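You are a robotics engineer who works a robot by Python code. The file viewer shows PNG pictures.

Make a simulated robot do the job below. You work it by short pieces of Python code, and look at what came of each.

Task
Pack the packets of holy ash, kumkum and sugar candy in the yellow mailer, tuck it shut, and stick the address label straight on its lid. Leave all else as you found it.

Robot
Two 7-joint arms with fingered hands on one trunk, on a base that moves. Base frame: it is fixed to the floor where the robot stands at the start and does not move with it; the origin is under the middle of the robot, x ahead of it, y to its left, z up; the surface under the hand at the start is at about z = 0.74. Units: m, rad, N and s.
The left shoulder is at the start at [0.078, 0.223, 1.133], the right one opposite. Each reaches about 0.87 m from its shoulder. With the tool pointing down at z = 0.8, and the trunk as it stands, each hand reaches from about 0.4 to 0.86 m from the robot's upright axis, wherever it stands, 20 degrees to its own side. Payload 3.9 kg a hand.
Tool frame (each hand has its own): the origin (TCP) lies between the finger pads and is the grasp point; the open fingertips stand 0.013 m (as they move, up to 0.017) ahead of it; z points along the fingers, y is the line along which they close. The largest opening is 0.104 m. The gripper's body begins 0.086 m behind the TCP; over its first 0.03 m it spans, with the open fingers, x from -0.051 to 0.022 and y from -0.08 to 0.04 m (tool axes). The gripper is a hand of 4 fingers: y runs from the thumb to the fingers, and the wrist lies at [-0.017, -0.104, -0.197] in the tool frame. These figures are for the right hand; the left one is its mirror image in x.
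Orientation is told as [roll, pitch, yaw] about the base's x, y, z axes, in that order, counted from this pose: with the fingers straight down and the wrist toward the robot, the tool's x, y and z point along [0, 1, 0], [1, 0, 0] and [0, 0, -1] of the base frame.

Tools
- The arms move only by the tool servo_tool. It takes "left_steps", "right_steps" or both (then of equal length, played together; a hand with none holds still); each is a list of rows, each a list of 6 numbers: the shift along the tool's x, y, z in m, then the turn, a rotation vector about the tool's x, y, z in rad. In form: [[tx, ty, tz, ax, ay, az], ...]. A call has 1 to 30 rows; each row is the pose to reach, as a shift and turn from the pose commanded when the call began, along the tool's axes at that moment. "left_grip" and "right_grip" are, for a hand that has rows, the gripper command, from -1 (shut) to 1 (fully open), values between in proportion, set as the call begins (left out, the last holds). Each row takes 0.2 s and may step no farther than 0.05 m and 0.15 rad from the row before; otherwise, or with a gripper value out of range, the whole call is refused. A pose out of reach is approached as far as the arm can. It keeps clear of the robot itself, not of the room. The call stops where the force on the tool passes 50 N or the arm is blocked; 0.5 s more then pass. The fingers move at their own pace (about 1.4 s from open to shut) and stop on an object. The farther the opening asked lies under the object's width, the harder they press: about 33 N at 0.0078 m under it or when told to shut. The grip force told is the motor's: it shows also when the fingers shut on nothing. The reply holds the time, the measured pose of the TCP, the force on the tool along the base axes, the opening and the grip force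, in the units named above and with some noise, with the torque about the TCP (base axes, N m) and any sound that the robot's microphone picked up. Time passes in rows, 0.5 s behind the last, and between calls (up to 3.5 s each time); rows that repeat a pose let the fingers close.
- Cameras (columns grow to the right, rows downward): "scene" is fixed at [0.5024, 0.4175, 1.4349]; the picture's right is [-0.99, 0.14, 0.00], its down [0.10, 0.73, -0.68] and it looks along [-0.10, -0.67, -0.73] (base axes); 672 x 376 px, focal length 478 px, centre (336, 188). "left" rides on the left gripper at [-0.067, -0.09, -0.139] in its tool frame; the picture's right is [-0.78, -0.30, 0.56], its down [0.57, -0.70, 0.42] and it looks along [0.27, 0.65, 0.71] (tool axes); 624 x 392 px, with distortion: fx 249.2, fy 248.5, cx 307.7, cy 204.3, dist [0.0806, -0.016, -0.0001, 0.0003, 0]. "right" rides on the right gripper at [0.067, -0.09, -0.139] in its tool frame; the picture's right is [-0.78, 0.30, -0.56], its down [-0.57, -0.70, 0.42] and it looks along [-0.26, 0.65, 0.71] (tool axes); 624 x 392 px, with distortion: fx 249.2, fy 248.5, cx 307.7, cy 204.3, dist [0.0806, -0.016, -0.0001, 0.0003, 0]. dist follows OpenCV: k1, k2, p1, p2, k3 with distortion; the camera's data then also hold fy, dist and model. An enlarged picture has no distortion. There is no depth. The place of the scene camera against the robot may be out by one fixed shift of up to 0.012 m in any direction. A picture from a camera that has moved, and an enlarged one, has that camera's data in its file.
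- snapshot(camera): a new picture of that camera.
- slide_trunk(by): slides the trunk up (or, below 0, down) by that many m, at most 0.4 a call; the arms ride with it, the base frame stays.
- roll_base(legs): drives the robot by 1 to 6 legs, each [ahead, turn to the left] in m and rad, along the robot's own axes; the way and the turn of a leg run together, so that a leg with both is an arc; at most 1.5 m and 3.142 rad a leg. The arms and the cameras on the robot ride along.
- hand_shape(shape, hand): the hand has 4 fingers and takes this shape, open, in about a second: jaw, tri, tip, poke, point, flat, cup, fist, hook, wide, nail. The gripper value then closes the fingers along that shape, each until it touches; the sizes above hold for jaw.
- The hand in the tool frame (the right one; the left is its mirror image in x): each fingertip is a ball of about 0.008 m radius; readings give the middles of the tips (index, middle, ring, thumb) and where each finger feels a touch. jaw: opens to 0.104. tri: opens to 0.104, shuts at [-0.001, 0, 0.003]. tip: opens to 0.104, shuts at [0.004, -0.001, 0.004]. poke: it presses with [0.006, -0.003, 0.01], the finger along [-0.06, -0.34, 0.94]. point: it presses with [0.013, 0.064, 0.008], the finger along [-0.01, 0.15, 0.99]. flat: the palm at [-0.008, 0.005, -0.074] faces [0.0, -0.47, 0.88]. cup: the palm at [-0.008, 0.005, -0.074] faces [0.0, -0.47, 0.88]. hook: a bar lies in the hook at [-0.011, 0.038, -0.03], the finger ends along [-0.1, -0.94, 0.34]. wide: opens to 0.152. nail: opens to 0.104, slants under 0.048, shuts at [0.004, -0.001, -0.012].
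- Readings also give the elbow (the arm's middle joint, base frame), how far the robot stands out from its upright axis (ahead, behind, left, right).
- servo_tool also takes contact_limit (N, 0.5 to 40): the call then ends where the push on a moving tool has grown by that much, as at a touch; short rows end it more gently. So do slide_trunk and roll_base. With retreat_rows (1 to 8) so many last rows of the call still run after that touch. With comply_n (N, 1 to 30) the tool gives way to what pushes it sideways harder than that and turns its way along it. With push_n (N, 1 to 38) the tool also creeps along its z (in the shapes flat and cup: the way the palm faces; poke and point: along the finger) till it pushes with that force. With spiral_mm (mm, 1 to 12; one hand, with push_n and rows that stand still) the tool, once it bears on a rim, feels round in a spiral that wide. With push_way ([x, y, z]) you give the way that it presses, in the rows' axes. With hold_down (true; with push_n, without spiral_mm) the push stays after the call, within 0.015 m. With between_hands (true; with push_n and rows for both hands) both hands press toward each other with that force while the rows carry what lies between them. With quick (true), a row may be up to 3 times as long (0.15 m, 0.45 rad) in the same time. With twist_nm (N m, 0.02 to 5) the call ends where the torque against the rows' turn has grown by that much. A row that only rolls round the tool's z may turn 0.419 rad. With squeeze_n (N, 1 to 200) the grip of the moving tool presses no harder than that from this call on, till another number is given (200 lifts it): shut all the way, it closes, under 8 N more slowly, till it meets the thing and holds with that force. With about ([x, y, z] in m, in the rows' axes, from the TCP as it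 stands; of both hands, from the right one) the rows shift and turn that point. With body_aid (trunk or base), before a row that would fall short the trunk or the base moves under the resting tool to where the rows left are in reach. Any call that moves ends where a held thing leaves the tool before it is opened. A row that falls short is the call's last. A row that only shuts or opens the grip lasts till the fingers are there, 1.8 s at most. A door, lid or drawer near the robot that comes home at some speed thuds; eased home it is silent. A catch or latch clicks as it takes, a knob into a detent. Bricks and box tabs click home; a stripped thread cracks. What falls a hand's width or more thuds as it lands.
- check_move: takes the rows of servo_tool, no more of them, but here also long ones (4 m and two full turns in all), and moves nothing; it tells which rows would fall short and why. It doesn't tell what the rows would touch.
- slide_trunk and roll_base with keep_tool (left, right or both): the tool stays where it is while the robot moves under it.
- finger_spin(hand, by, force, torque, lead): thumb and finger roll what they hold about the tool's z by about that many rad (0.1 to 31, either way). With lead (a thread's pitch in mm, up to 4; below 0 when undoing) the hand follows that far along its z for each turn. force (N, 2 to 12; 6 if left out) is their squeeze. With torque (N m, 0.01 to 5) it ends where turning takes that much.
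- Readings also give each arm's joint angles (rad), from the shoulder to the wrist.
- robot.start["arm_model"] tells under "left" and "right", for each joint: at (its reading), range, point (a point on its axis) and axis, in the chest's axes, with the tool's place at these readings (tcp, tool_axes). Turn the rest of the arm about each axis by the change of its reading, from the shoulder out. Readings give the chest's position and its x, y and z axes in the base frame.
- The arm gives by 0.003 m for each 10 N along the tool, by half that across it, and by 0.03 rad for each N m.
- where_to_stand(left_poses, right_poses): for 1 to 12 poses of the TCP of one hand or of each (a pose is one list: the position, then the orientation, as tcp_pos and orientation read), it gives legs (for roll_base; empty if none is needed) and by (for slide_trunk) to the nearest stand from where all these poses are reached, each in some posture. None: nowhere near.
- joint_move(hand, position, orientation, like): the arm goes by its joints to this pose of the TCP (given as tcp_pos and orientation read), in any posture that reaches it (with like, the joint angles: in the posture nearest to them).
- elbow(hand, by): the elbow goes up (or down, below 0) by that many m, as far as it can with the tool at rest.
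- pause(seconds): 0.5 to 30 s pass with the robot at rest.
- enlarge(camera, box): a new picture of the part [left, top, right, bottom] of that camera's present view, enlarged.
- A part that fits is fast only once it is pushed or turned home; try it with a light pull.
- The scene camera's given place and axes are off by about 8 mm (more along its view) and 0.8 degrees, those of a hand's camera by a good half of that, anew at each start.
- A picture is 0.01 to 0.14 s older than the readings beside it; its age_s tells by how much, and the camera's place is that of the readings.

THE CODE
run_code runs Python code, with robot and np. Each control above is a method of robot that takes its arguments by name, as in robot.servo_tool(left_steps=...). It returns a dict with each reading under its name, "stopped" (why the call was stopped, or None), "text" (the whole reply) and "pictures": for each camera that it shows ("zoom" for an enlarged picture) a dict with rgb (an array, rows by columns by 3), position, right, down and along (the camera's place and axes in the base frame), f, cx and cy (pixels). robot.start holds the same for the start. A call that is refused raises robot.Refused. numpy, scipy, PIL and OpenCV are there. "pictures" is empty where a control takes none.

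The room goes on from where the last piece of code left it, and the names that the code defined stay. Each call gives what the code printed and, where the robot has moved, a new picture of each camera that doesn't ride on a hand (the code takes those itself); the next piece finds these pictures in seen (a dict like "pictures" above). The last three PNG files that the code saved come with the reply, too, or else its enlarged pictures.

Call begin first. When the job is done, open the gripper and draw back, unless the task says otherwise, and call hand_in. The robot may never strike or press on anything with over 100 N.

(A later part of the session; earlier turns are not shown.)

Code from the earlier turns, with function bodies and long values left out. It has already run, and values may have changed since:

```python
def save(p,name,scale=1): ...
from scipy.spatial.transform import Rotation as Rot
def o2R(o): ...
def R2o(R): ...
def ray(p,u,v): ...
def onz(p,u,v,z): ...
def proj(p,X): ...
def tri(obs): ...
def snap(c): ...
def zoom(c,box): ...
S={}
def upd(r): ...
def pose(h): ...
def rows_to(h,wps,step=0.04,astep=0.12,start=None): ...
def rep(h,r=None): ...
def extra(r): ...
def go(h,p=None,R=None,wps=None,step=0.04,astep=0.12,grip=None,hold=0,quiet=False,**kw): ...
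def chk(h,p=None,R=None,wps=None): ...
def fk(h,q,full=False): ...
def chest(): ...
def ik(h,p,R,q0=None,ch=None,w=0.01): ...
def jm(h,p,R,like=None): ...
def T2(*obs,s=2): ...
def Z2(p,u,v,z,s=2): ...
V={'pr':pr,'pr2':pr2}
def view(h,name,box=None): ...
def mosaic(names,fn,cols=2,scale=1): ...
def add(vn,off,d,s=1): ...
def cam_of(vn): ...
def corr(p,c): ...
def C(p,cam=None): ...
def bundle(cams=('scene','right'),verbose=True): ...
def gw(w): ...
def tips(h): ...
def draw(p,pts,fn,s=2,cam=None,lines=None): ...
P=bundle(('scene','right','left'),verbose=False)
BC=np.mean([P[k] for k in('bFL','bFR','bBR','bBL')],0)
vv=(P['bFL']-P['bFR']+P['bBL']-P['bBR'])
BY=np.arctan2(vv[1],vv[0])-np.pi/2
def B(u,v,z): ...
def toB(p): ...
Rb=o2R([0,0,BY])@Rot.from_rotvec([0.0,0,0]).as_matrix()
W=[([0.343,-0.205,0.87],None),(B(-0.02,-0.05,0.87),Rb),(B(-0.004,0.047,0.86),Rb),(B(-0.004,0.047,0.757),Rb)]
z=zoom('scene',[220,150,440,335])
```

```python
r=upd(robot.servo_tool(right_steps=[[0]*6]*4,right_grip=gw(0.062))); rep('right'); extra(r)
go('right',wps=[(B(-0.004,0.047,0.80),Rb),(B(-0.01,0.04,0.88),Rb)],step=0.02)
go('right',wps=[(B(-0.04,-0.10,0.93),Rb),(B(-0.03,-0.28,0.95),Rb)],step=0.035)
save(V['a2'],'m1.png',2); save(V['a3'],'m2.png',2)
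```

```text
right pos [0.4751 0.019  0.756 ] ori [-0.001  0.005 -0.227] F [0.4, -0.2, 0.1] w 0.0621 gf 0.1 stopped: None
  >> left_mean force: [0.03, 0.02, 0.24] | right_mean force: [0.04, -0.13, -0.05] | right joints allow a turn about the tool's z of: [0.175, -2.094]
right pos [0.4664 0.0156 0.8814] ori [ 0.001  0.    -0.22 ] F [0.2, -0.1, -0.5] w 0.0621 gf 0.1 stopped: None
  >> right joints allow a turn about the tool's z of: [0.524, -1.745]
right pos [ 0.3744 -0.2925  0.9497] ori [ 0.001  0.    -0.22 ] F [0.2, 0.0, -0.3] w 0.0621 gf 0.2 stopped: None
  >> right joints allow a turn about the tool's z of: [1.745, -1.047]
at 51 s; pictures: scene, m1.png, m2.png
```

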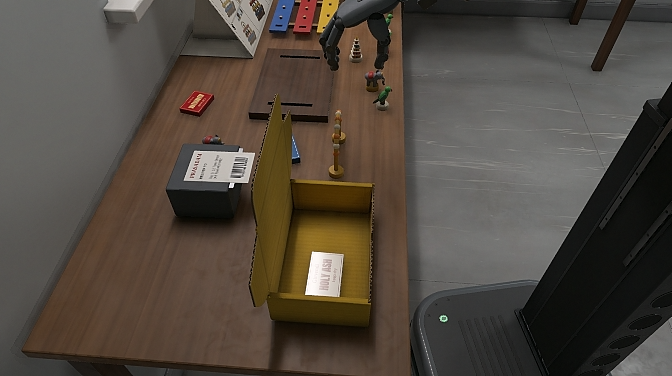

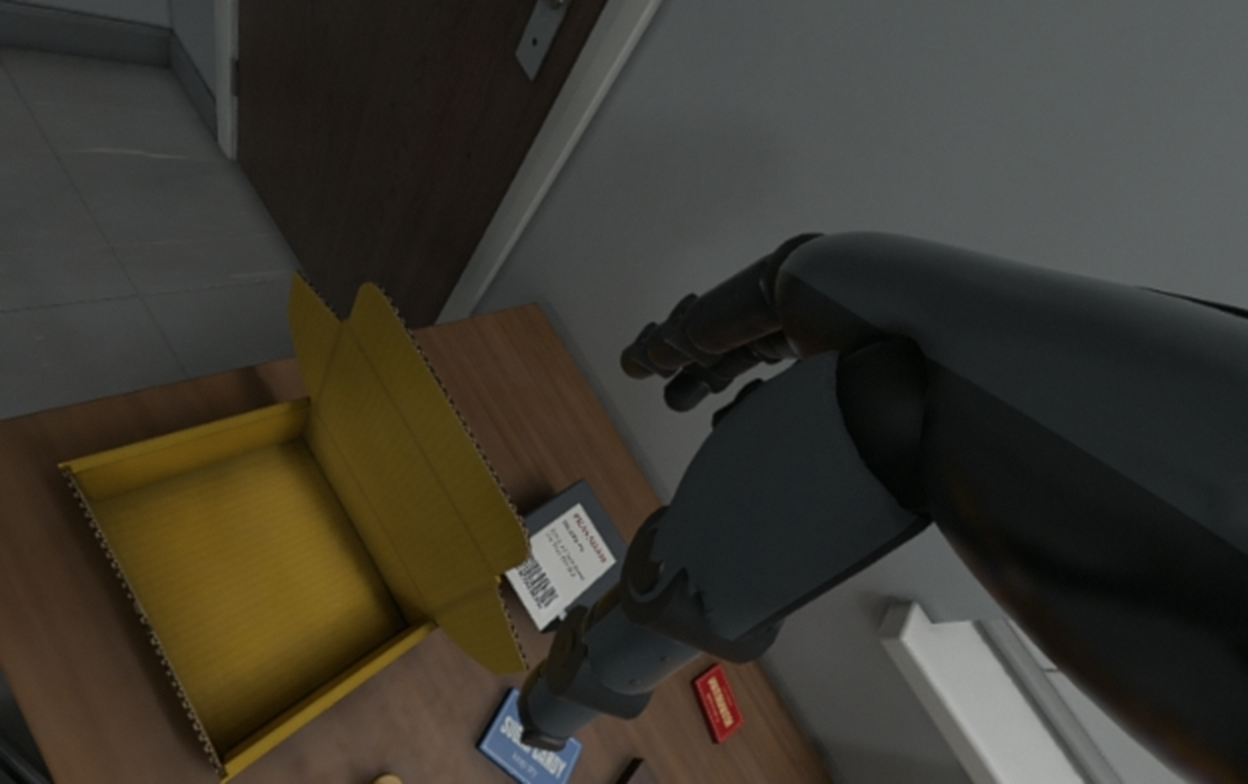

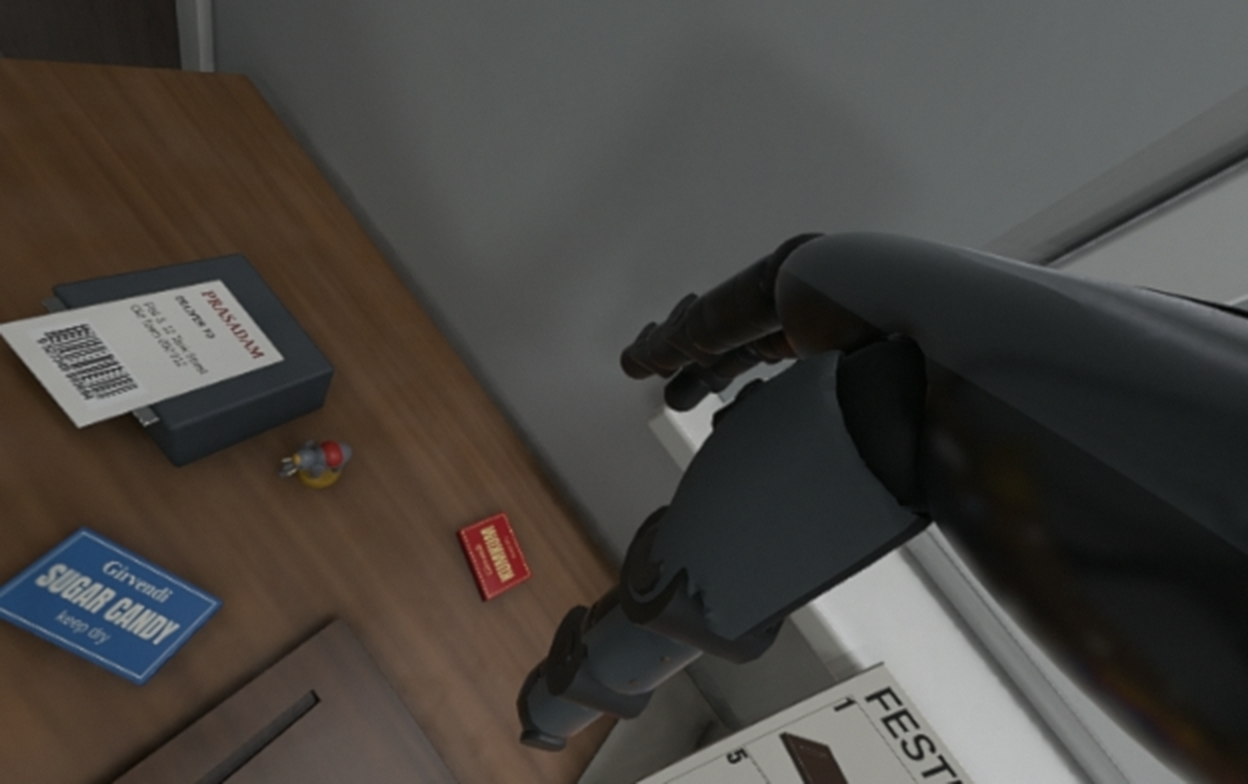

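```python
for n,o in dict(sill=[('ps',274,22),('a2',897,637),('a3',665,411)],sillb=[('ps',272,46),('a2',880,640),('a3',650,424)],sheet=[('a3',882,664),('a4',917,627),('pr2',888,590)],sheetb=[('ps',505,116),('pr2',669,735),('pr',768,740)],eleph=[('a3',331,452),('ZS1',318,174),('a4',516,365)],
  prFR=[('a3',332,373),('ZS1',247,186),('a4',536,309)],prFL=[('a3',240,256),('ZS1',197,318),('pr',409,268)],prNL=[('a3',54,288),('ZS1',378,322),('pr',288,333)],prNR=[('a3',169,424),('ZS1',410,191)]).items():
    X,e=T2(*[(C(a),u,v) for a,u,v in o]); P[n]=X; print(n,X,toB(X),e)
ck=np.mean([P[k] for k in('k1','k2','k3','k4')],0)
d=P['k1']-P['k4']+P['k2']-P['k3']; yk=np.arctan2(d[1],d[0]); print(ck,yk,np.linalg.norm(d)/2)
Rk=o2R([0,-0.01,yk]); pk=ck+Rk@[0.009,0,0]
chk('right',wps=[([0.55,-0.45,0.92],Rk),([pk[0],pk[1],0.83],Rk),([pk[0],pk[1],0.753],Rk)])
```

```text
sill [ 0.7702 -0.4833  0.977 ] [ 0.398  -0.3781  0.977 ] [0.0019, 0.0017, 0.0024]
sillb [ 0.7785 -0.4894  0.9502] [ 0.4074 -0.3822  0.9502] [0.0012, 0.002, 0.0011]
sheet [ 0.716  -0.6942  1.0054] [ 0.392  -0.5958  1.0054] [0.0008, 0.0007, 0.0009]
sheetb [ 0.5747 -0.6764  0.7324] [ 0.2503 -0.6098  0.7324] [0.0001, 0.001, 0.001]
eleph [ 0.6682 -0.3218  0.776 ] [ 0.2626 -0.2432  0.776 ] [0.0014, 0.0011, 0.0004]
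prFR [ 0.7048 -0.2767  0.8106] [ 0.2883 -0.1911  0.8106] [0.0028, 0.002, 0.0017]
prFL [ 0.7283 -0.1624  0.8113] [ 0.2858 -0.0745  0.8113] [0.0018, 0.0003, 0.0016]
prNL [ 0.6224 -0.1427  0.8129] [ 0.1782 -0.0788  0.8129] [0.001, 0.0015, 0.001]
prNR [ 0.6011 -0.2533  0.8143] [ 0.182  -0.1914  0.8143] [0.0006, 0.0006]
[ 0.7028 -0.4871  0.7509] -0.4601973823951289 0.050255344497210905
right hand would fall short: row 5, 6 (row 5: the arm is stretched; short by 0.032 m and 0.0 rad; the last pose is in reach with the trunk moved by -0.25 m; with body_aid the robot looks for a place from which the rows are in reach)
right fingertips at the last pose, as now bent (base frame): [[0.745, -0.488, 0.749], [0.736, -0.507, 0.75], [0.726, -0.527, 0.752], [0.67, -0.462, 0.749]]
at 51 s; pictures: scene
```

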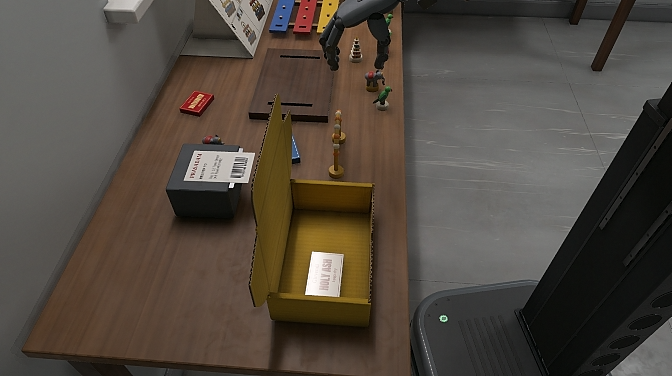

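```python
go('right',[0.48,-0.42,0.92],o2R([0,0,-0.3]))
r=upd(robot.slide_trunk(by=-0.17,keep_tool='right')); rep('right'); extra(r); print(S['chest position'],S['right_elbow'])
W=[([0.58,-0.45,0.88],Rk),([pk[0],pk[1],0.83],Rk)]
r=chk('right',wps=W+[([pk[0],pk[1],0.753],Rk)])
if 'every row' in r['text']:
    go('right',wps=W,grip=gw(0.07),step=0.025)
    view('right','k0',[150,170,450,392]); draw(V['k0z'],list(tips('right'))+list(P.values()),'m2.png')
    z=zoom('scene',[130,20,290,130]); draw(z,list(tips('right'))+list(P.values()),'m1.png')
```

```text
right pos [ 0.4789 -0.4231  0.9205] ori [ 0.     0.    -0.305] F [0.7, -0.3, 0.3] w 0.0621 gf 0.0 stopped: None
  >> right joints allow a turn about the tool's z of: [1.92, -0.698]
right pos [ 0.4791 -0.4231  0.9202] ori [ 0.     0.    -0.305] F [-1.1, 0.5, 0.4] w 0.0621 gf 0.1 stopped: None
[0.0011, 0.0011, 1.2111] [0.0566, -0.513, 1.2298]
every row is in reach
right fingertips at the last pose, as now bent (base frame): [[0.745, -0.485, 0.749], [0.737, -0.505, 0.75], [0.727, -0.524, 0.752], [0.671, -0.46, 0.75]]
right pos [ 0.7074 -0.4774  0.8307] ori [ 0.004 -0.013 -0.455] F [0.7, 0.0, -0.2] w 0.0702 gf 0.1 stopped: None
  >> right joints allow a turn about the tool's z of: [0.873, -0.698]
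at 59 s; pictures: scene, m2.png, m1.png
```

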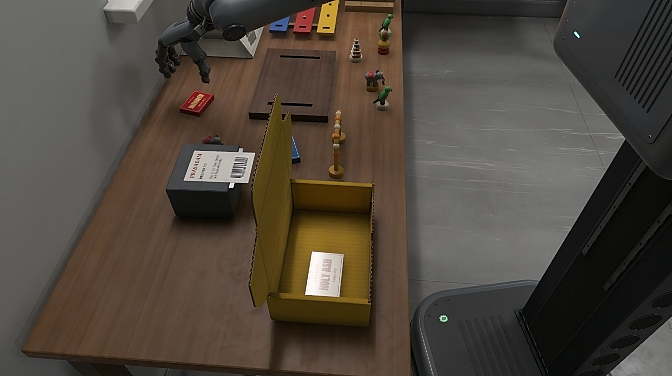

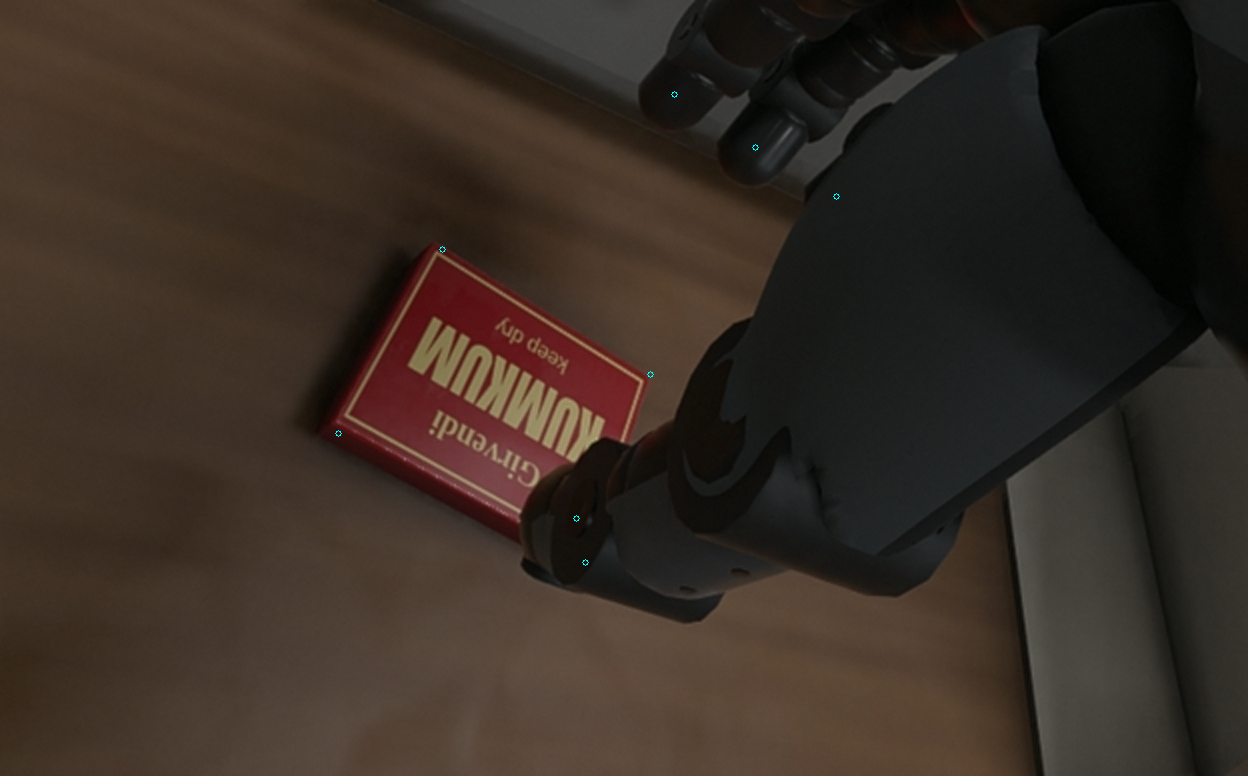

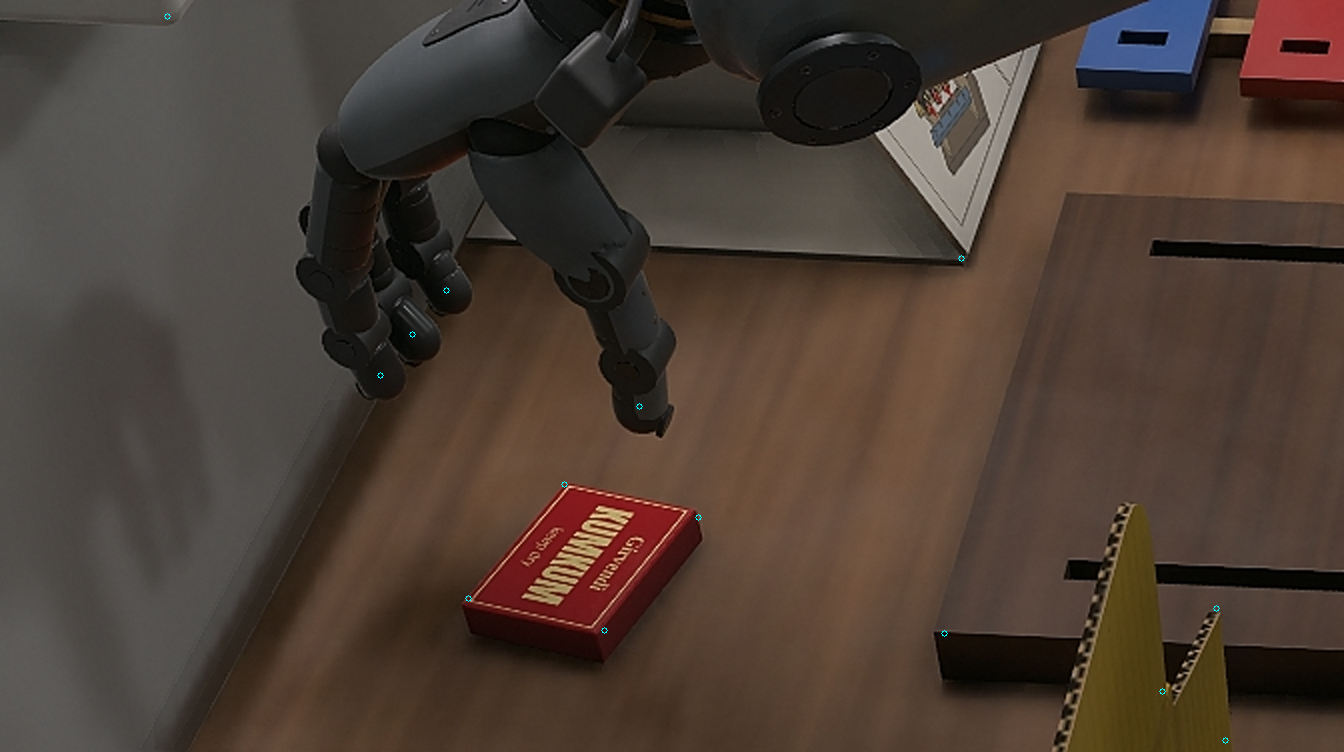

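```python
ks=[Z2(C('k0z'),u,v,0.754) for u,v in [(435,243),(651,376),(333,424)]]; print(ks)
ck2=(ks[1]+ks[2])/2; d=ks[0]-ks[2]; print(ck2,np.arctan2(d[1],d[0]))
pk=ck2+Rk@[0.009,0,0]
def pick(h,pk,R):
    go(h,[pk[0],pk[1],0.775],R,step=0.015,contact_limit=3)
    go(h,[pk[0],pk[1],0.748],R,step=0.004,contact_limit=2.5)
    p,_=pose(h)
    if p[2]>0.7565: print('too high'); return False
    go(h,[pk[0],pk[1],p[2]+0.0008],R)
    r=upd(robot.servo_tool(**{h+'_steps':[[0]*6]*8,h+'_grip':-1},squeeze_n=9)); rep(h); extra(r)
    p,R=pose(h)
    go(h,p+[0,0,0.035],R,step=0.008)
    return True
pick('right',pk,Rk)
view('right','k1',[150,170,450,392]); draw(V['k1z'],list(tips('right')),'m2.png')
z=zoom('scene',[130,20,290,130]); draw(z,list(tips('right')),'m1.png')
```

```text
[array([ 0.7399, -0.4649,  0.754 ]), array([ 0.7102, -0.5269,  0.754 ]), array([ 0.6959, -0.4431,  0.754 ])]
[ 0.703 -0.485  0.754] -0.45931032679698175
right pos [ 0.7072 -0.474   0.7738] ori [-0.001 -0.002 -0.456] F [0.4, -0.6, 0.0] w 0.0702 gf 0.1 stopped: None
  >> right joints allow a turn about the tool's z of: [0.698, -0.349]
right pos [ 0.7042 -0.4769  0.7527] ori [-0.001 -0.01  -0.463] F [-0.2, 0.4, -1.0] w 0.0708 gf 0.0 stopped: stopped in row 7 (right hand): the force on the tool changed by as much as was asked; the commanded pose now lies on the row's line, as far along as the tool got
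  >> right joints allow a turn about the tool's z of: [0.524, -0.349] | stopped in row 7 (right hand): the force on the tool changed by as much as was asked; the commanded pose now lies on the row's line, as far along as the tool got
right pos [ 0.7076 -0.4784  0.7536] ori [-0.001 -0.009 -0.463] F [-0.7, -0.3, -0.4] w 0.0706 gf 0.1 stopped: None
  >> right joints allow a turn about the tool's z of: [0.524, -0.175]
right pos [ 0.7077 -0.4781  0.7536] ori [-0.001 -0.009 -0.463] F [0.5, -0.5, 0.0] w 0.0449 gf 9.3 stopped: None
  >> left_mean force: [0.14, -0.05, -0.09] | right_mean force: [0.05, -0.09, 0.01] | right_touch: [[0.011, 0.0241, 0.0033], [-0.0113, 0.0225, 0.005], [-0.0316, 0.0231, 0.0001], [0.0003, -0.0268, 0.0028]] | right joints allow a turn about the tool's z of: [0.524, -0.175]
right pos [ 0.7079 -0.4772  0.7884] ori [-0.001 -0.01  -0.463] F [0.5, 0.4, -0.3] w 0.0449 gf 9.5 stopped: None
  >> right_touch: [[0.0101, 0.024, 0.0041], [-0.0111, 0.0226, 0.004], [-0.0322, 0.0231, -0.0004], [0.0008, -0.0273, 0.0033]] | right joints allow a turn about the tool's z of: [0.698, -0.349]
at 69 s; pictures: scene, m2.png, m1.png
```

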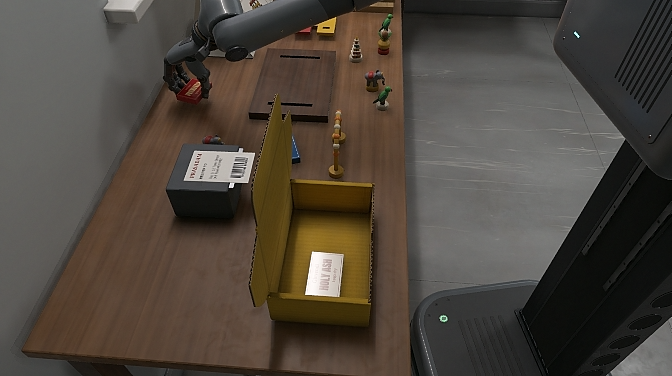

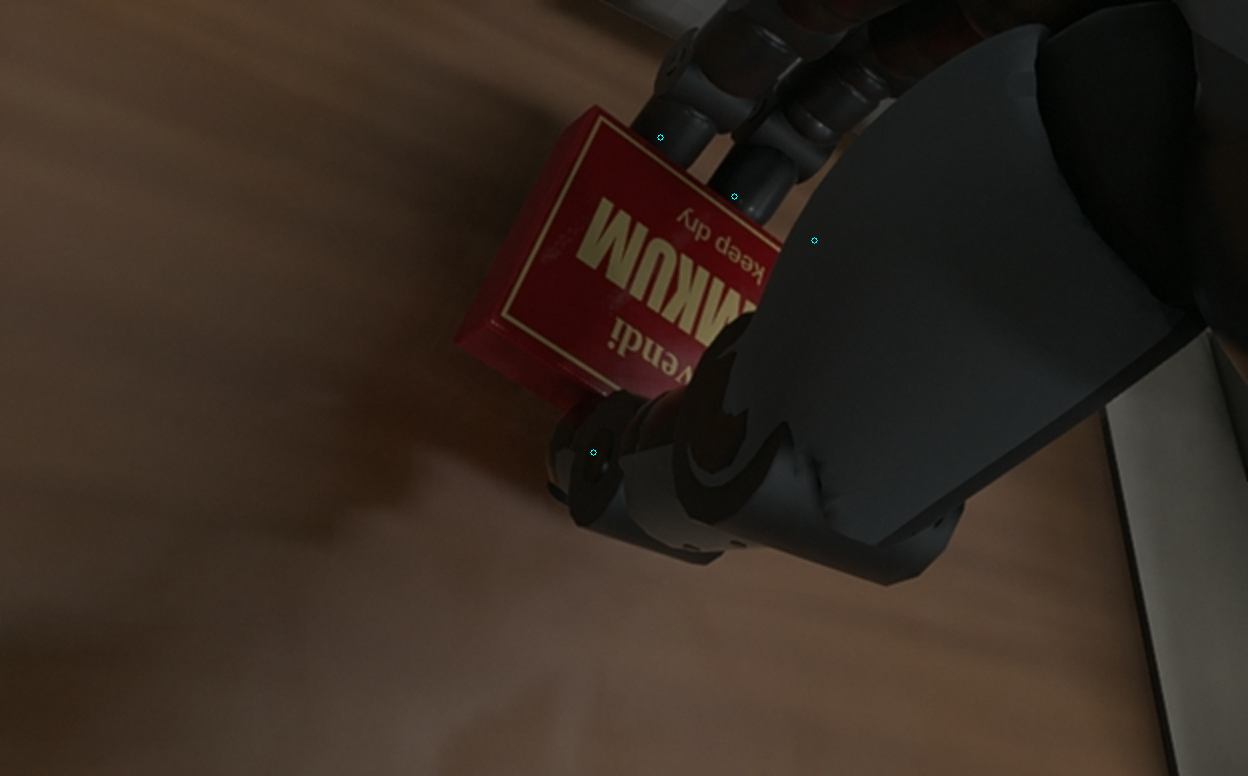

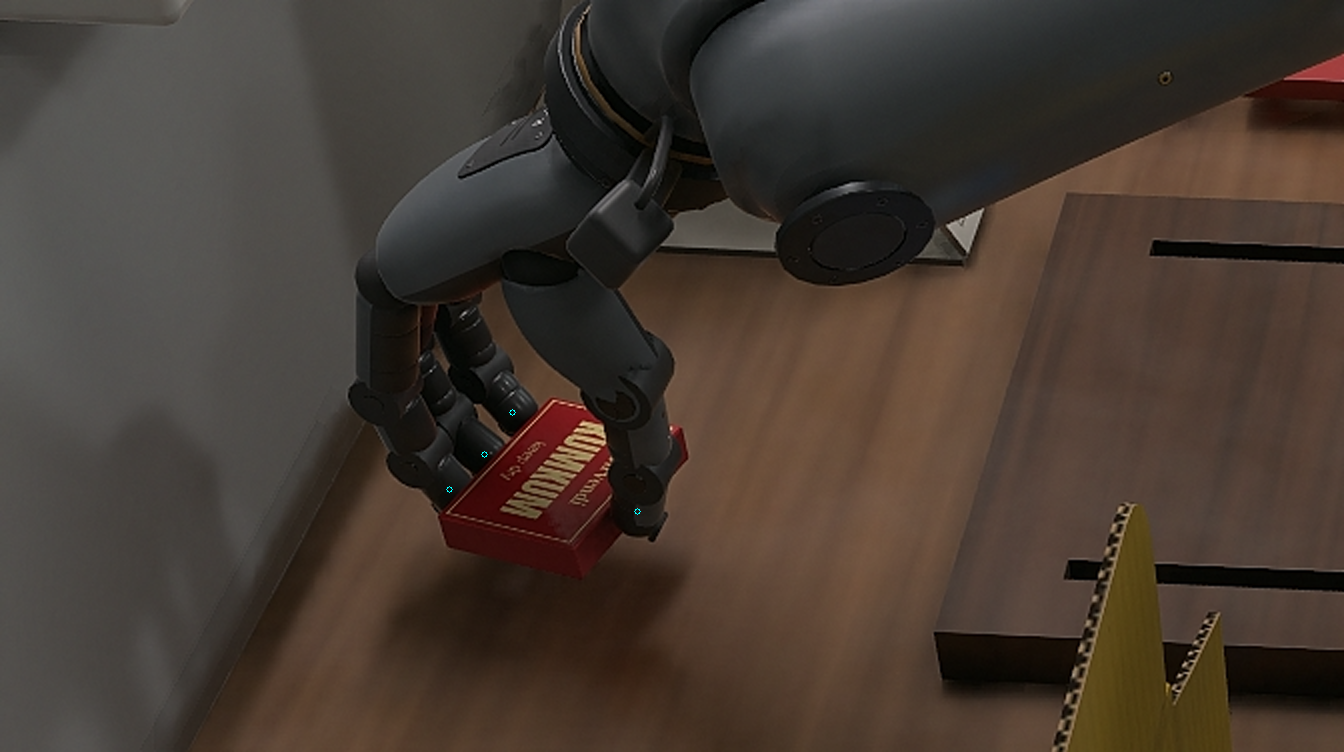

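```python
za=zoom('scene',[280,230,370,310]); save(za,'m3.png',2)
W=[([0.69,-0.47,0.84],Rk),([0.58,-0.45,0.88],Rk),(B(-0.01,-0.33,0.90),Rb)]
W2=[(B(-0.01,-0.15,0.89),Rb),(B(-0.001,-0.036,0.86),Rb)]
r=chk('right',wps=W+W2+[(B(-0.001,-0.036,0.757),Rb)])
if 'every row' in r['text']:
    go('right',wps=W,step=0.025); go('right',wps=W2,step=0.025)
    view('right','k2',[100,150,450,392]); draw(V['k2z'],list(tips('right')),'m2.png')
```

```text
every row is in reach
right fingertips at the last pose, as now bent (base frame): [[0.488, -0.06, 0.752], [0.484, -0.079, 0.752], [0.479, -0.1, 0.756], [0.426, -0.055, 0.753]]
right pos [ 0.3818 -0.3468  0.8999] ori [-0.001 -0.006 -0.226] F [-0.4, -0.5, 0.1] w 0.0442 gf 8.7 stopped: None
  >> right_touch: [[0.0083, 0.0232, 0.0041], [-0.0112, 0.0227, 0.0042], [-0.0317, 0.0229, 0.0], [-0.0009, -0.0265, 0.0023]] | right joints allow a turn about the tool's z of: [0.0, -0.524]
right pos [ 0.4204 -0.1812  0.8909] ori [ 0.006 -0.002 -0.218] F [-0.1, 0.5, 0.2] w 0.0444 gf 9.2 stopped: None
  >> right_touch: [[0.0084, 0.0226, 0.004], [-0.0108, 0.0228, 0.0044], [-0.0321, 0.0228, -0.0005], [-0.0009, -0.0266, 0.0023]] | right hand out of reach, approached as far as the arm can: row 8 (row 8: joint 1, 2 at its end (1 is at the shoulder); short by 0.011 m and 0.0 rad) | right joints allow a turn about the tool's z of: [0.0, -0.873]
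at 75 s; pictures: scene, m3.png, m2.png
```

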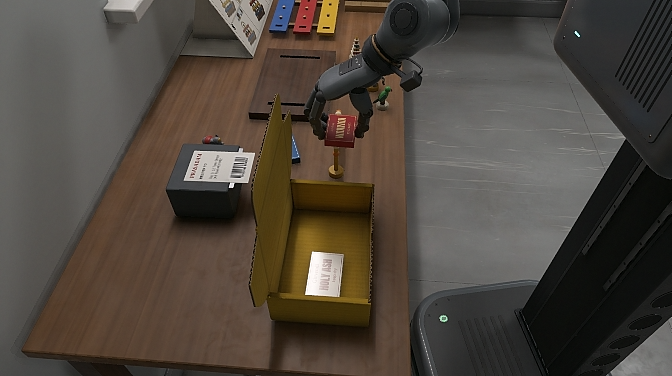

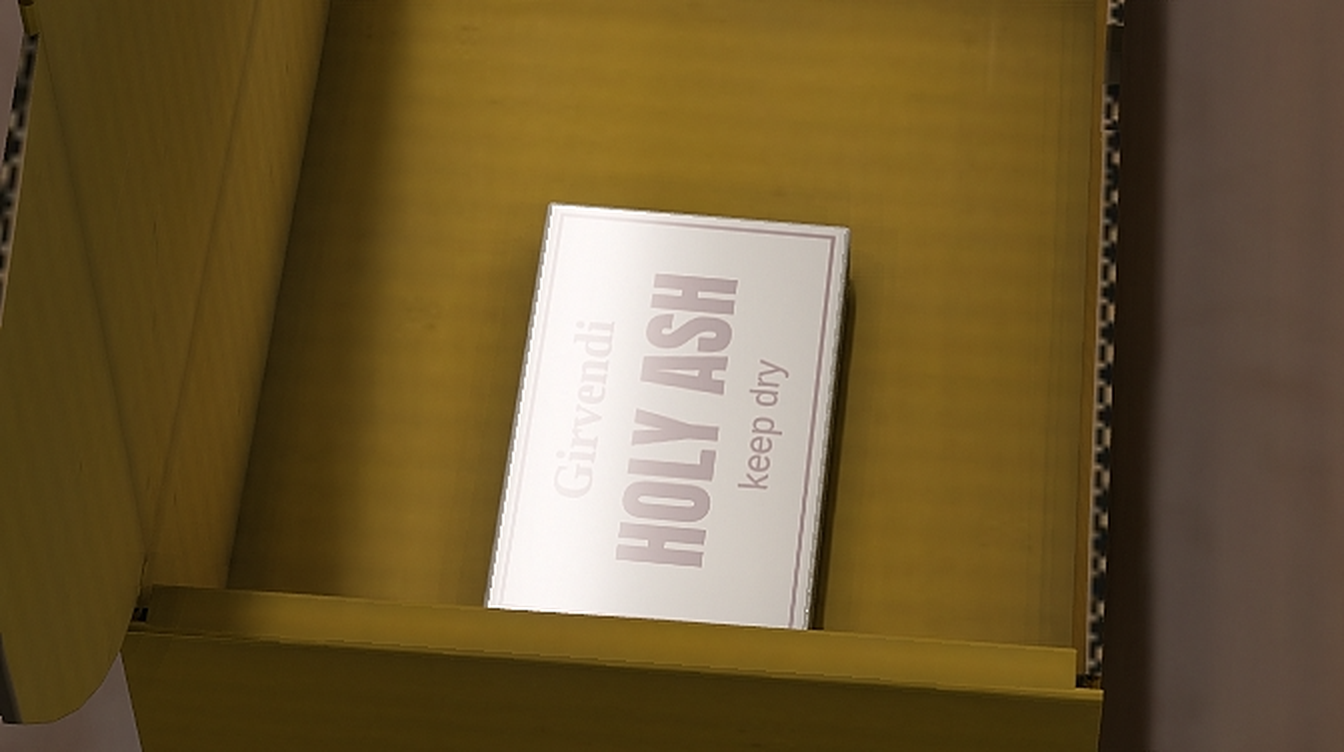

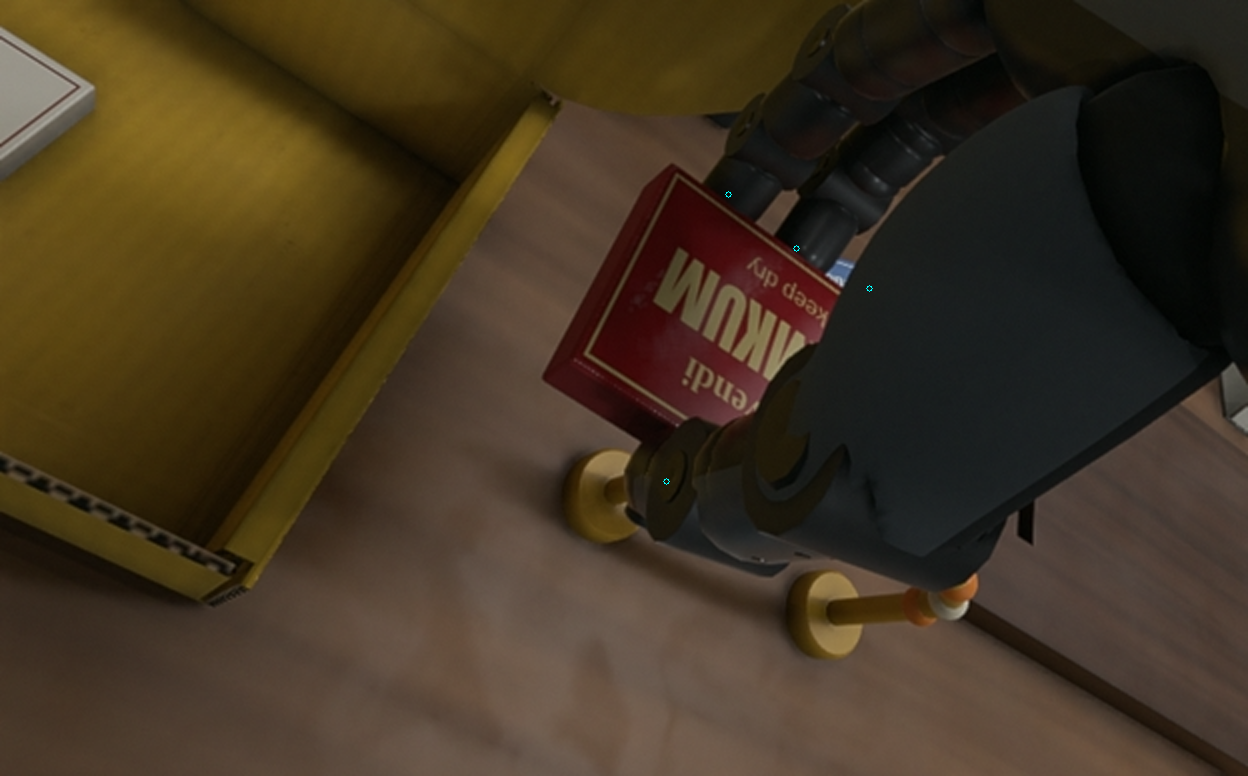

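```python
print(S['right_joint angles'],S['right_elbow'])
r=upd(robot.slide_trunk(by=0.15,keep_tool='right')); rep('right'); extra(r); print(S['chest position'],S['right_joint angles'],S['right_elbow'])
r=chk('right',wps=W2+[(B(-0.001,-0.036,0.757),Rb)])
print([toB(Z2(C(za),u,v,0.759)) for u,v in [(551,203),(849,228)]])
```

```text
[-1.152, 2.569, 0.559, 2.449, 0.391, -0.969, 2.361] [0.2403, -0.4057, 1.3417]
right pos [ 0.4218 -0.1816  0.8933] ori [ 0.006 -0.002 -0.218] F [0.4, -0.3, -0.6] w 0.043 gf 8.6 stopped: None
  >> right_touch: [[0.0103, 0.0239, 0.0037], [-0.0111, 0.0234, 0.0035], [-0.0325, 0.0231, 0.0002], [0.0007, -0.0263, 0.0028]] | right hand out of reach, approached as far as the arm can: row 1
[-0.0003, -0.0001, 1.2121] [-1.148, 2.562, 0.557, 2.452, 0.391, -0.967, 2.358] [0.2405, -0.4067, 1.3424]
right hand would fall short: row 1, 2, 3, 4, 5 (row 1: joint 1, 2 at its end (1 is at the shoulder); short by 0.011 m and 0.017 rad; another posture of the arm reaches the last pose; with body_aid the robot looks for a place from which the rows are in reach)
right fingertips at the last pose, as now bent (base frame): [[0.486, -0.059, 0.752], [0.482, -0.078, 0.752], [0.477, -0.099, 0.756], [0.424, -0.053, 0.753]]
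[array([ 0.0243, -0.0022,  0.759 ]), array([-0.0294, -0.0011,  0.759 ])]
at 76 s; pictures: scene
```

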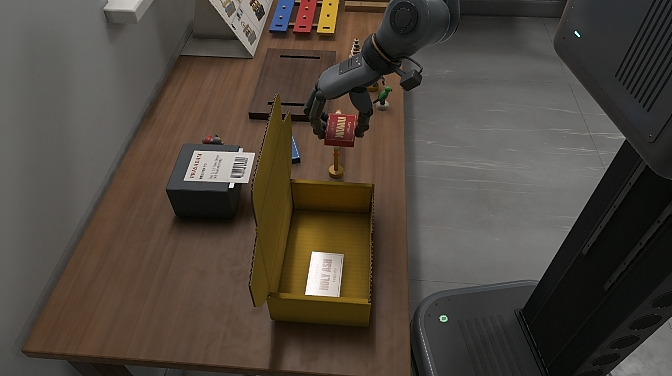

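```python
r=chk('right',B(-0.01,-0.33,0.92),Rb)
go('right',B(-0.01,-0.33,0.92),Rb,step=0.025)
r=upd(robot.slide_trunk(by=0.13)); rep('right'); extra(r)
r=upd(robot.elbow(hand='right',by=-0.3)); rep('right'); extra(r); print(S['chest position'],S['right_joint angles'],S['right_elbow'])
```

```text
right hand would fall short: row 2 (row 2: joint 1, 4 at its end (1 is at the shoulder); short by 0.084 m and 0.0 rad; another posture of the arm reaches the last pose; with body_aid the robot looks for a place from which the rows are in reach)
right fingertips at the last pose, as now bent (base frame): [[0.412, -0.343, 0.915], [0.408, -0.363, 0.915], [0.403, -0.383, 0.919], [0.35, -0.338, 0.916]]
right pos [ 0.4029 -0.2601  0.9052] ori [-0.002  0.004 -0.225] F [1.1, 0.3, 1.4] w 0.0435 gf 9.3 stopped: None
  >> right_touch: [[0.0099, 0.0247, 0.0036], [-0.0109, 0.0234, 0.0038], [-0.0325, 0.023, -0.0001], [0.0004, -0.0266, 0.003]] | right hand out of reach, approached as far as the arm can: row 4 (row 4: joint 1, 4 at its end (1 is at the shoulder); short by 0.017 m and 0.0 rad) | right joints allow a turn about the tool's z of: [0.0, -0.698]
right pos [ 0.4025 -0.2608  1.035 ] ori [-0.002  0.004 -0.226] F [-0.1, -0.3, -0.5] w 0.0435 gf 8.6 stopped: None
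  >> right_touch: [[0.0104, 0.0246, 0.0042], [-0.0105, 0.0228, 0.0037], [-0.0325, 0.0229, -0.0003], [0.0, -0.0265, 0.003]]
right pos [ 0.4024 -0.2606  1.0354] ori [-0.002  0.004 -0.226] F [0.6, -0.4, -1.3] w 0.0435 gf 8.9 stopped: None
  >> right_touch: [[0.0098, 0.0243, 0.0048], [-0.011, 0.023, 0.0044], [-0.0318, 0.0231, 0.0002], [-0.0001, -0.0272, 0.003]] | right hand out of reach, approached as far as the arm can: row 1
[0.0009, 0.0004, 1.3414] [-1.162, 2.131, 0.457, 2.512, 0.279, -0.909, 2.019] [0.1426, -0.4802, 1.4482]
at 80 s; pictures: scene
```

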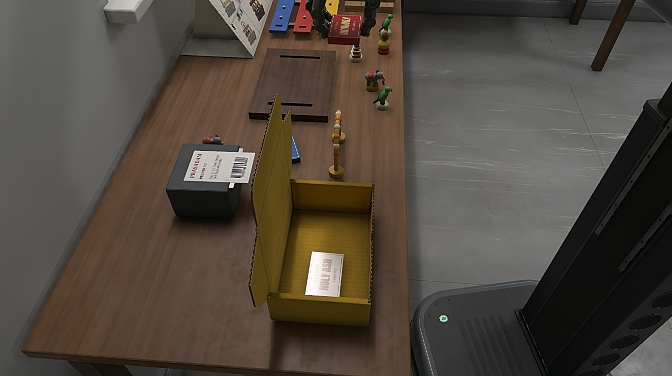

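```python
r=upd(robot.slide_trunk(by=0.09)); rep('right')
def preview(h,q1,n=8):
    q0=np.array(S[h+'_joint angles']); cp,cR=chest()
    for s in np.linspace(0,1,n+1):
        p,R,pts=fk(h,q0+(np.array(q1)-q0)*s,True); print(np.round(s,2),cR@p+cp,R2o(cR@R),'elbow',cR@pts[3]+cp)
pt=[0.45,-0.35,1.10]
q,e,ea=ik('right',pt,Rb,[-0.2,0.6,-0.3,2.0,0,-1.2,0.5]); print(q,e,ea); preview('right',q)
```

```text
right pos [ 0.4032 -0.2611  1.1231] ori [-0.002  0.004 -0.226] F [-0.4, 0.8, 0.1] w 0.0437 gf 9.0 stopped: None
[-0.2941  0.5662 -0.0261  2.2974  0.2504 -1.3341  0.5321] 2.2106962570706906e-06 1.3822273642877142e-05
0.0 [ 0.4038 -0.2592  1.1239] [-0.0019  0.0064 -0.2259] elbow [ 0.144  -0.4792  1.5361]
0.12 [ 0.429  -0.3237  1.1534] [-0.0755 -0.1019 -0.2853] elbow [ 0.0937 -0.4966  1.5206]
0.25 [ 0.4372 -0.3795  1.1742] [-0.1293 -0.1694 -0.3449] elbow [ 0.0483 -0.5062  1.4907]
0.38 [ 0.4344 -0.4222  1.1821] [-0.1609 -0.1967 -0.3989] elbow [ 0.0113 -0.5074  1.4487]
0.5 [ 0.4271 -0.4481  1.1765] [-0.17   -0.1875 -0.4372] elbow [-0.0142 -0.4995  1.3978]
0.62 [ 0.4217 -0.4544  1.1597] [-0.1574 -0.1493 -0.4481] elbow [-0.0265 -0.4821  1.3424]
0.75 [ 0.4228 -0.4398  1.1368] [-0.124  -0.0941 -0.4207] elbow [-0.0253 -0.4554  1.2868]
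0.88 [ 0.4324 -0.4044  1.1146] [-0.0705 -0.0381 -0.3469] elbow [-0.0115 -0.4195  1.2358]
1.0 [ 0.45 -0.35  1.1 ] [-0.    -0.    -0.224] elbow [ 0.0126 -0.3755  1.1934]
at 81 s; pictures: scene
```

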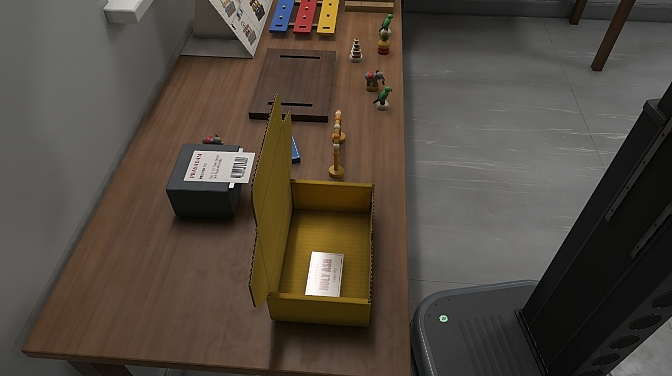

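```python
jm('right',pt,Rb,like=q)
r=upd(robot.slide_trunk(by=-0.07)); rep('right')
W=[(B(-0.01,-0.28,0.92),Rb),(B(-0.01,-0.15,0.89),Rb),(B(-0.001,-0.033,0.86),Rb)]
r=chk('right',wps=W+[(B(-0.001,-0.033,0.757),Rb)])
if 'every row' in r['text']:
    go('right',wps=W,step=0.025); print(S['right_joint angles'])
    view('right','k2',[100,150,450,392]); draw(V['k2z'],list(tips('right')),'m2.png')
```

```text
right pos [ 0.4507 -0.3495  1.0994] ori [-0.001  0.    -0.219] F [0.3, 0.0, -0.7] w 0.044 gf 9.3 stopped: None
  >> right_touch: [[0.0099, 0.0237, 0.0048], [-0.0113, 0.0247, 0.0035], [-0.0315, 0.0232, 0.0007], [-0.0002, -0.0252, 0.0017]]
[-0.29, 0.567, -0.031, 2.295, 0.248, -1.335, 0.532] [0.0149, -0.3794, 1.1936]
right pos [ 0.4507 -0.3502  1.0308] ori [-0.001  0.    -0.219] F [0.6, 0.1, -1.1] w 0.044 gf 9.0 stopped: None
every row is in reach
right fingertips at the last pose, as now bent (base frame): [[0.489, -0.056, 0.753], [0.485, -0.075, 0.752], [0.48, -0.095, 0.756], [0.428, -0.05, 0.755]]
right pos [ 0.4569 -0.0579  0.8582] ori [ 0.004  0.001 -0.233] F [0.3, -0.5, -0.8] w 0.0431 gf 9.3 stopped: None
  >> right_touch: [[0.0093, 0.0229, 0.0033], [-0.0107, 0.0227, 0.0025], [-0.0318, 0.0213, 0.0004], [0.0003, -0.0269, 0.0025]] | right joints allow a turn about the tool's z of: [0.698, -4.712]
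[-0.04, 0.206, -0.819, 1.674, -0.478, -1.199, 1.182]
at 90 s; pictures: scene, m2.png
```

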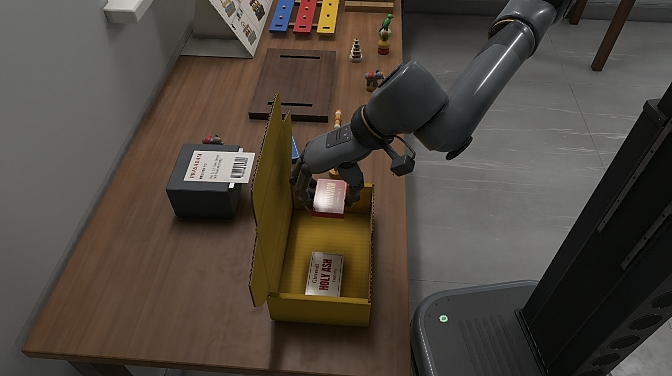

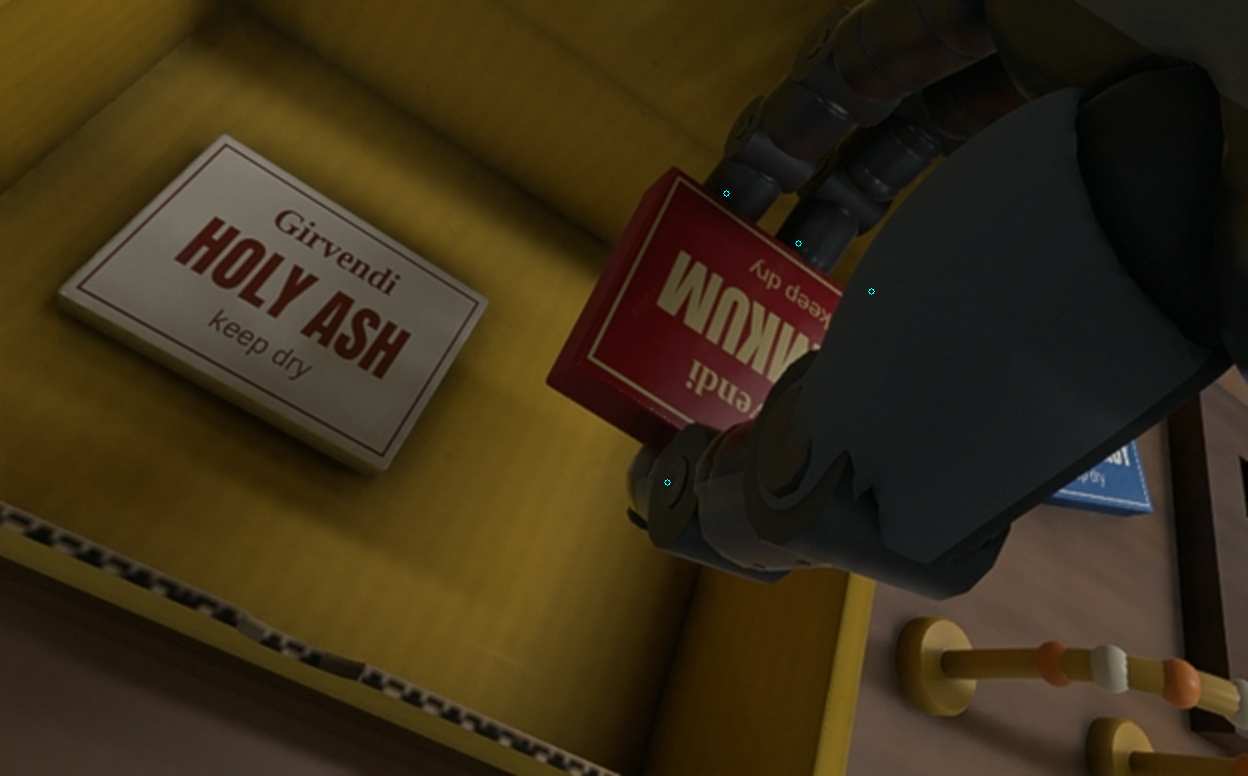

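```python
print([toB(Z2(C('k2z'),u,v,0.758)) for u,v in [(225,135),(488,300),(384,468),(58,290)]])
print([toB(Z2(C('k2z'),u,v,pose('right')[0][2]+0.001)) for u,v in [(675,168),(577,365)]])
def place(h,u,v,zlow,R,w):
    go(h,B(u,v,zlow+0.035),R,step=0.015,contact_limit=3)
    go(h,B(u,v,zlow-0.008),R,step=0.004,contact_limit=2.5)
    p,_=pose(h)
    if p[2]>zlow+0.004: print('too high'); return False
    r=upd(robot.servo_tool(**{h+'_steps':[[0]*6]*4,h+'_grip':gw(w)})); rep(h); extra(r)
    go(h,wps=[(B(u-0.003,v,0.81),R),(B(-0.01,v,0.885),R)],step=0.02)
    return True
ok=place('right',-0.001,-0.034,0.757,Rb,0.058)
if ok: go('right',wps=[(B(-0.03,-0.12,0.92),Rb),(B(-0.01,-0.28,0.93),Rb)],step=0.035)
za=zoom('scene',[260,170,390,330]); save(za,'m3.png',2)
```

```text
[array([0.0254, 0.0777, 0.758 ]), array([ 0.0239, -0.0047,  0.758 ]), array([-0.0294, -0.0034,  0.758 ]), array([-0.0277,  0.0796,  0.758 ])]
[array([ 0.0205, -0.0099,  0.8592]), array([-0.0272, -0.0087,  0.8592])]
right pos [ 0.4597 -0.0587  0.7926] ori [ 0.003 -0.001 -0.225] F [0.3, -0.3, -0.3] w 0.0437 gf 9.3 stopped: None
  >> right_touch: [[0.0085, 0.0244, 0.0039], [-0.011, 0.0232, 0.0033], [-0.0322, 0.0233, -0.0001], [-0.0004, -0.0269, 0.0023]] | right joints allow a turn about the tool's z of: [0.698, -1.571]
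right pos [ 0.4582 -0.0597  0.7563] ori [-0.007  0.001 -0.222] F [0.4, 0.1, 0.4] w 0.044 gf 9.1 stopped: stopped in row 11 (right hand): the force on the tool changed by as much as was asked; the commanded pose now lies on the row's line, as far along as the tool got
  >> right_touch: [[0.0099, 0.0246, 0.0049], [-0.0107, 0.0226, 0.0034], [-0.0324, 0.0232, 0.0001], [-0.0011, -0.0269, 0.003]] | right joints allow a turn about the tool's z of: [0.698, -2.618] | stopped in row 11 (right hand): the force on the tool changed by as much as was asked; the commanded pose now lies on the row's line, as far along as the tool got
right pos [ 0.4581 -0.0602  0.7563] ori [-0.008  0.001 -0.223] F [-0.4, -0.4, -0.4] w 0.0581 gf 0.1 stopped: None
  >> left_mean force: [0.17, -0.18, 0.06] | right_mean force: [-0.04, 0.08, 0.23] | right joints allow a turn about the tool's z of: [0.698, -2.618]
right pos [ 0.4485 -0.0564  0.8839] ori [ 0.002 -0.001 -0.224] F [0.6, 0.0, -0.6] w 0.0581 gf 0.0 stopped: None
  >> right joints allow a turn about the tool's z of: [0.698, -4.712]
right pos [ 0.3953 -0.2975  0.9308] ori [ 0.005  0.002 -0.221] F [0.8, 0.1, 0.3] w 0.0581 gf 0.0 stopped: None
  >> right joints allow a turn about the tool's z of: [1.745, -1.047]
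at 102 s; pictures: scene, m3.png
```

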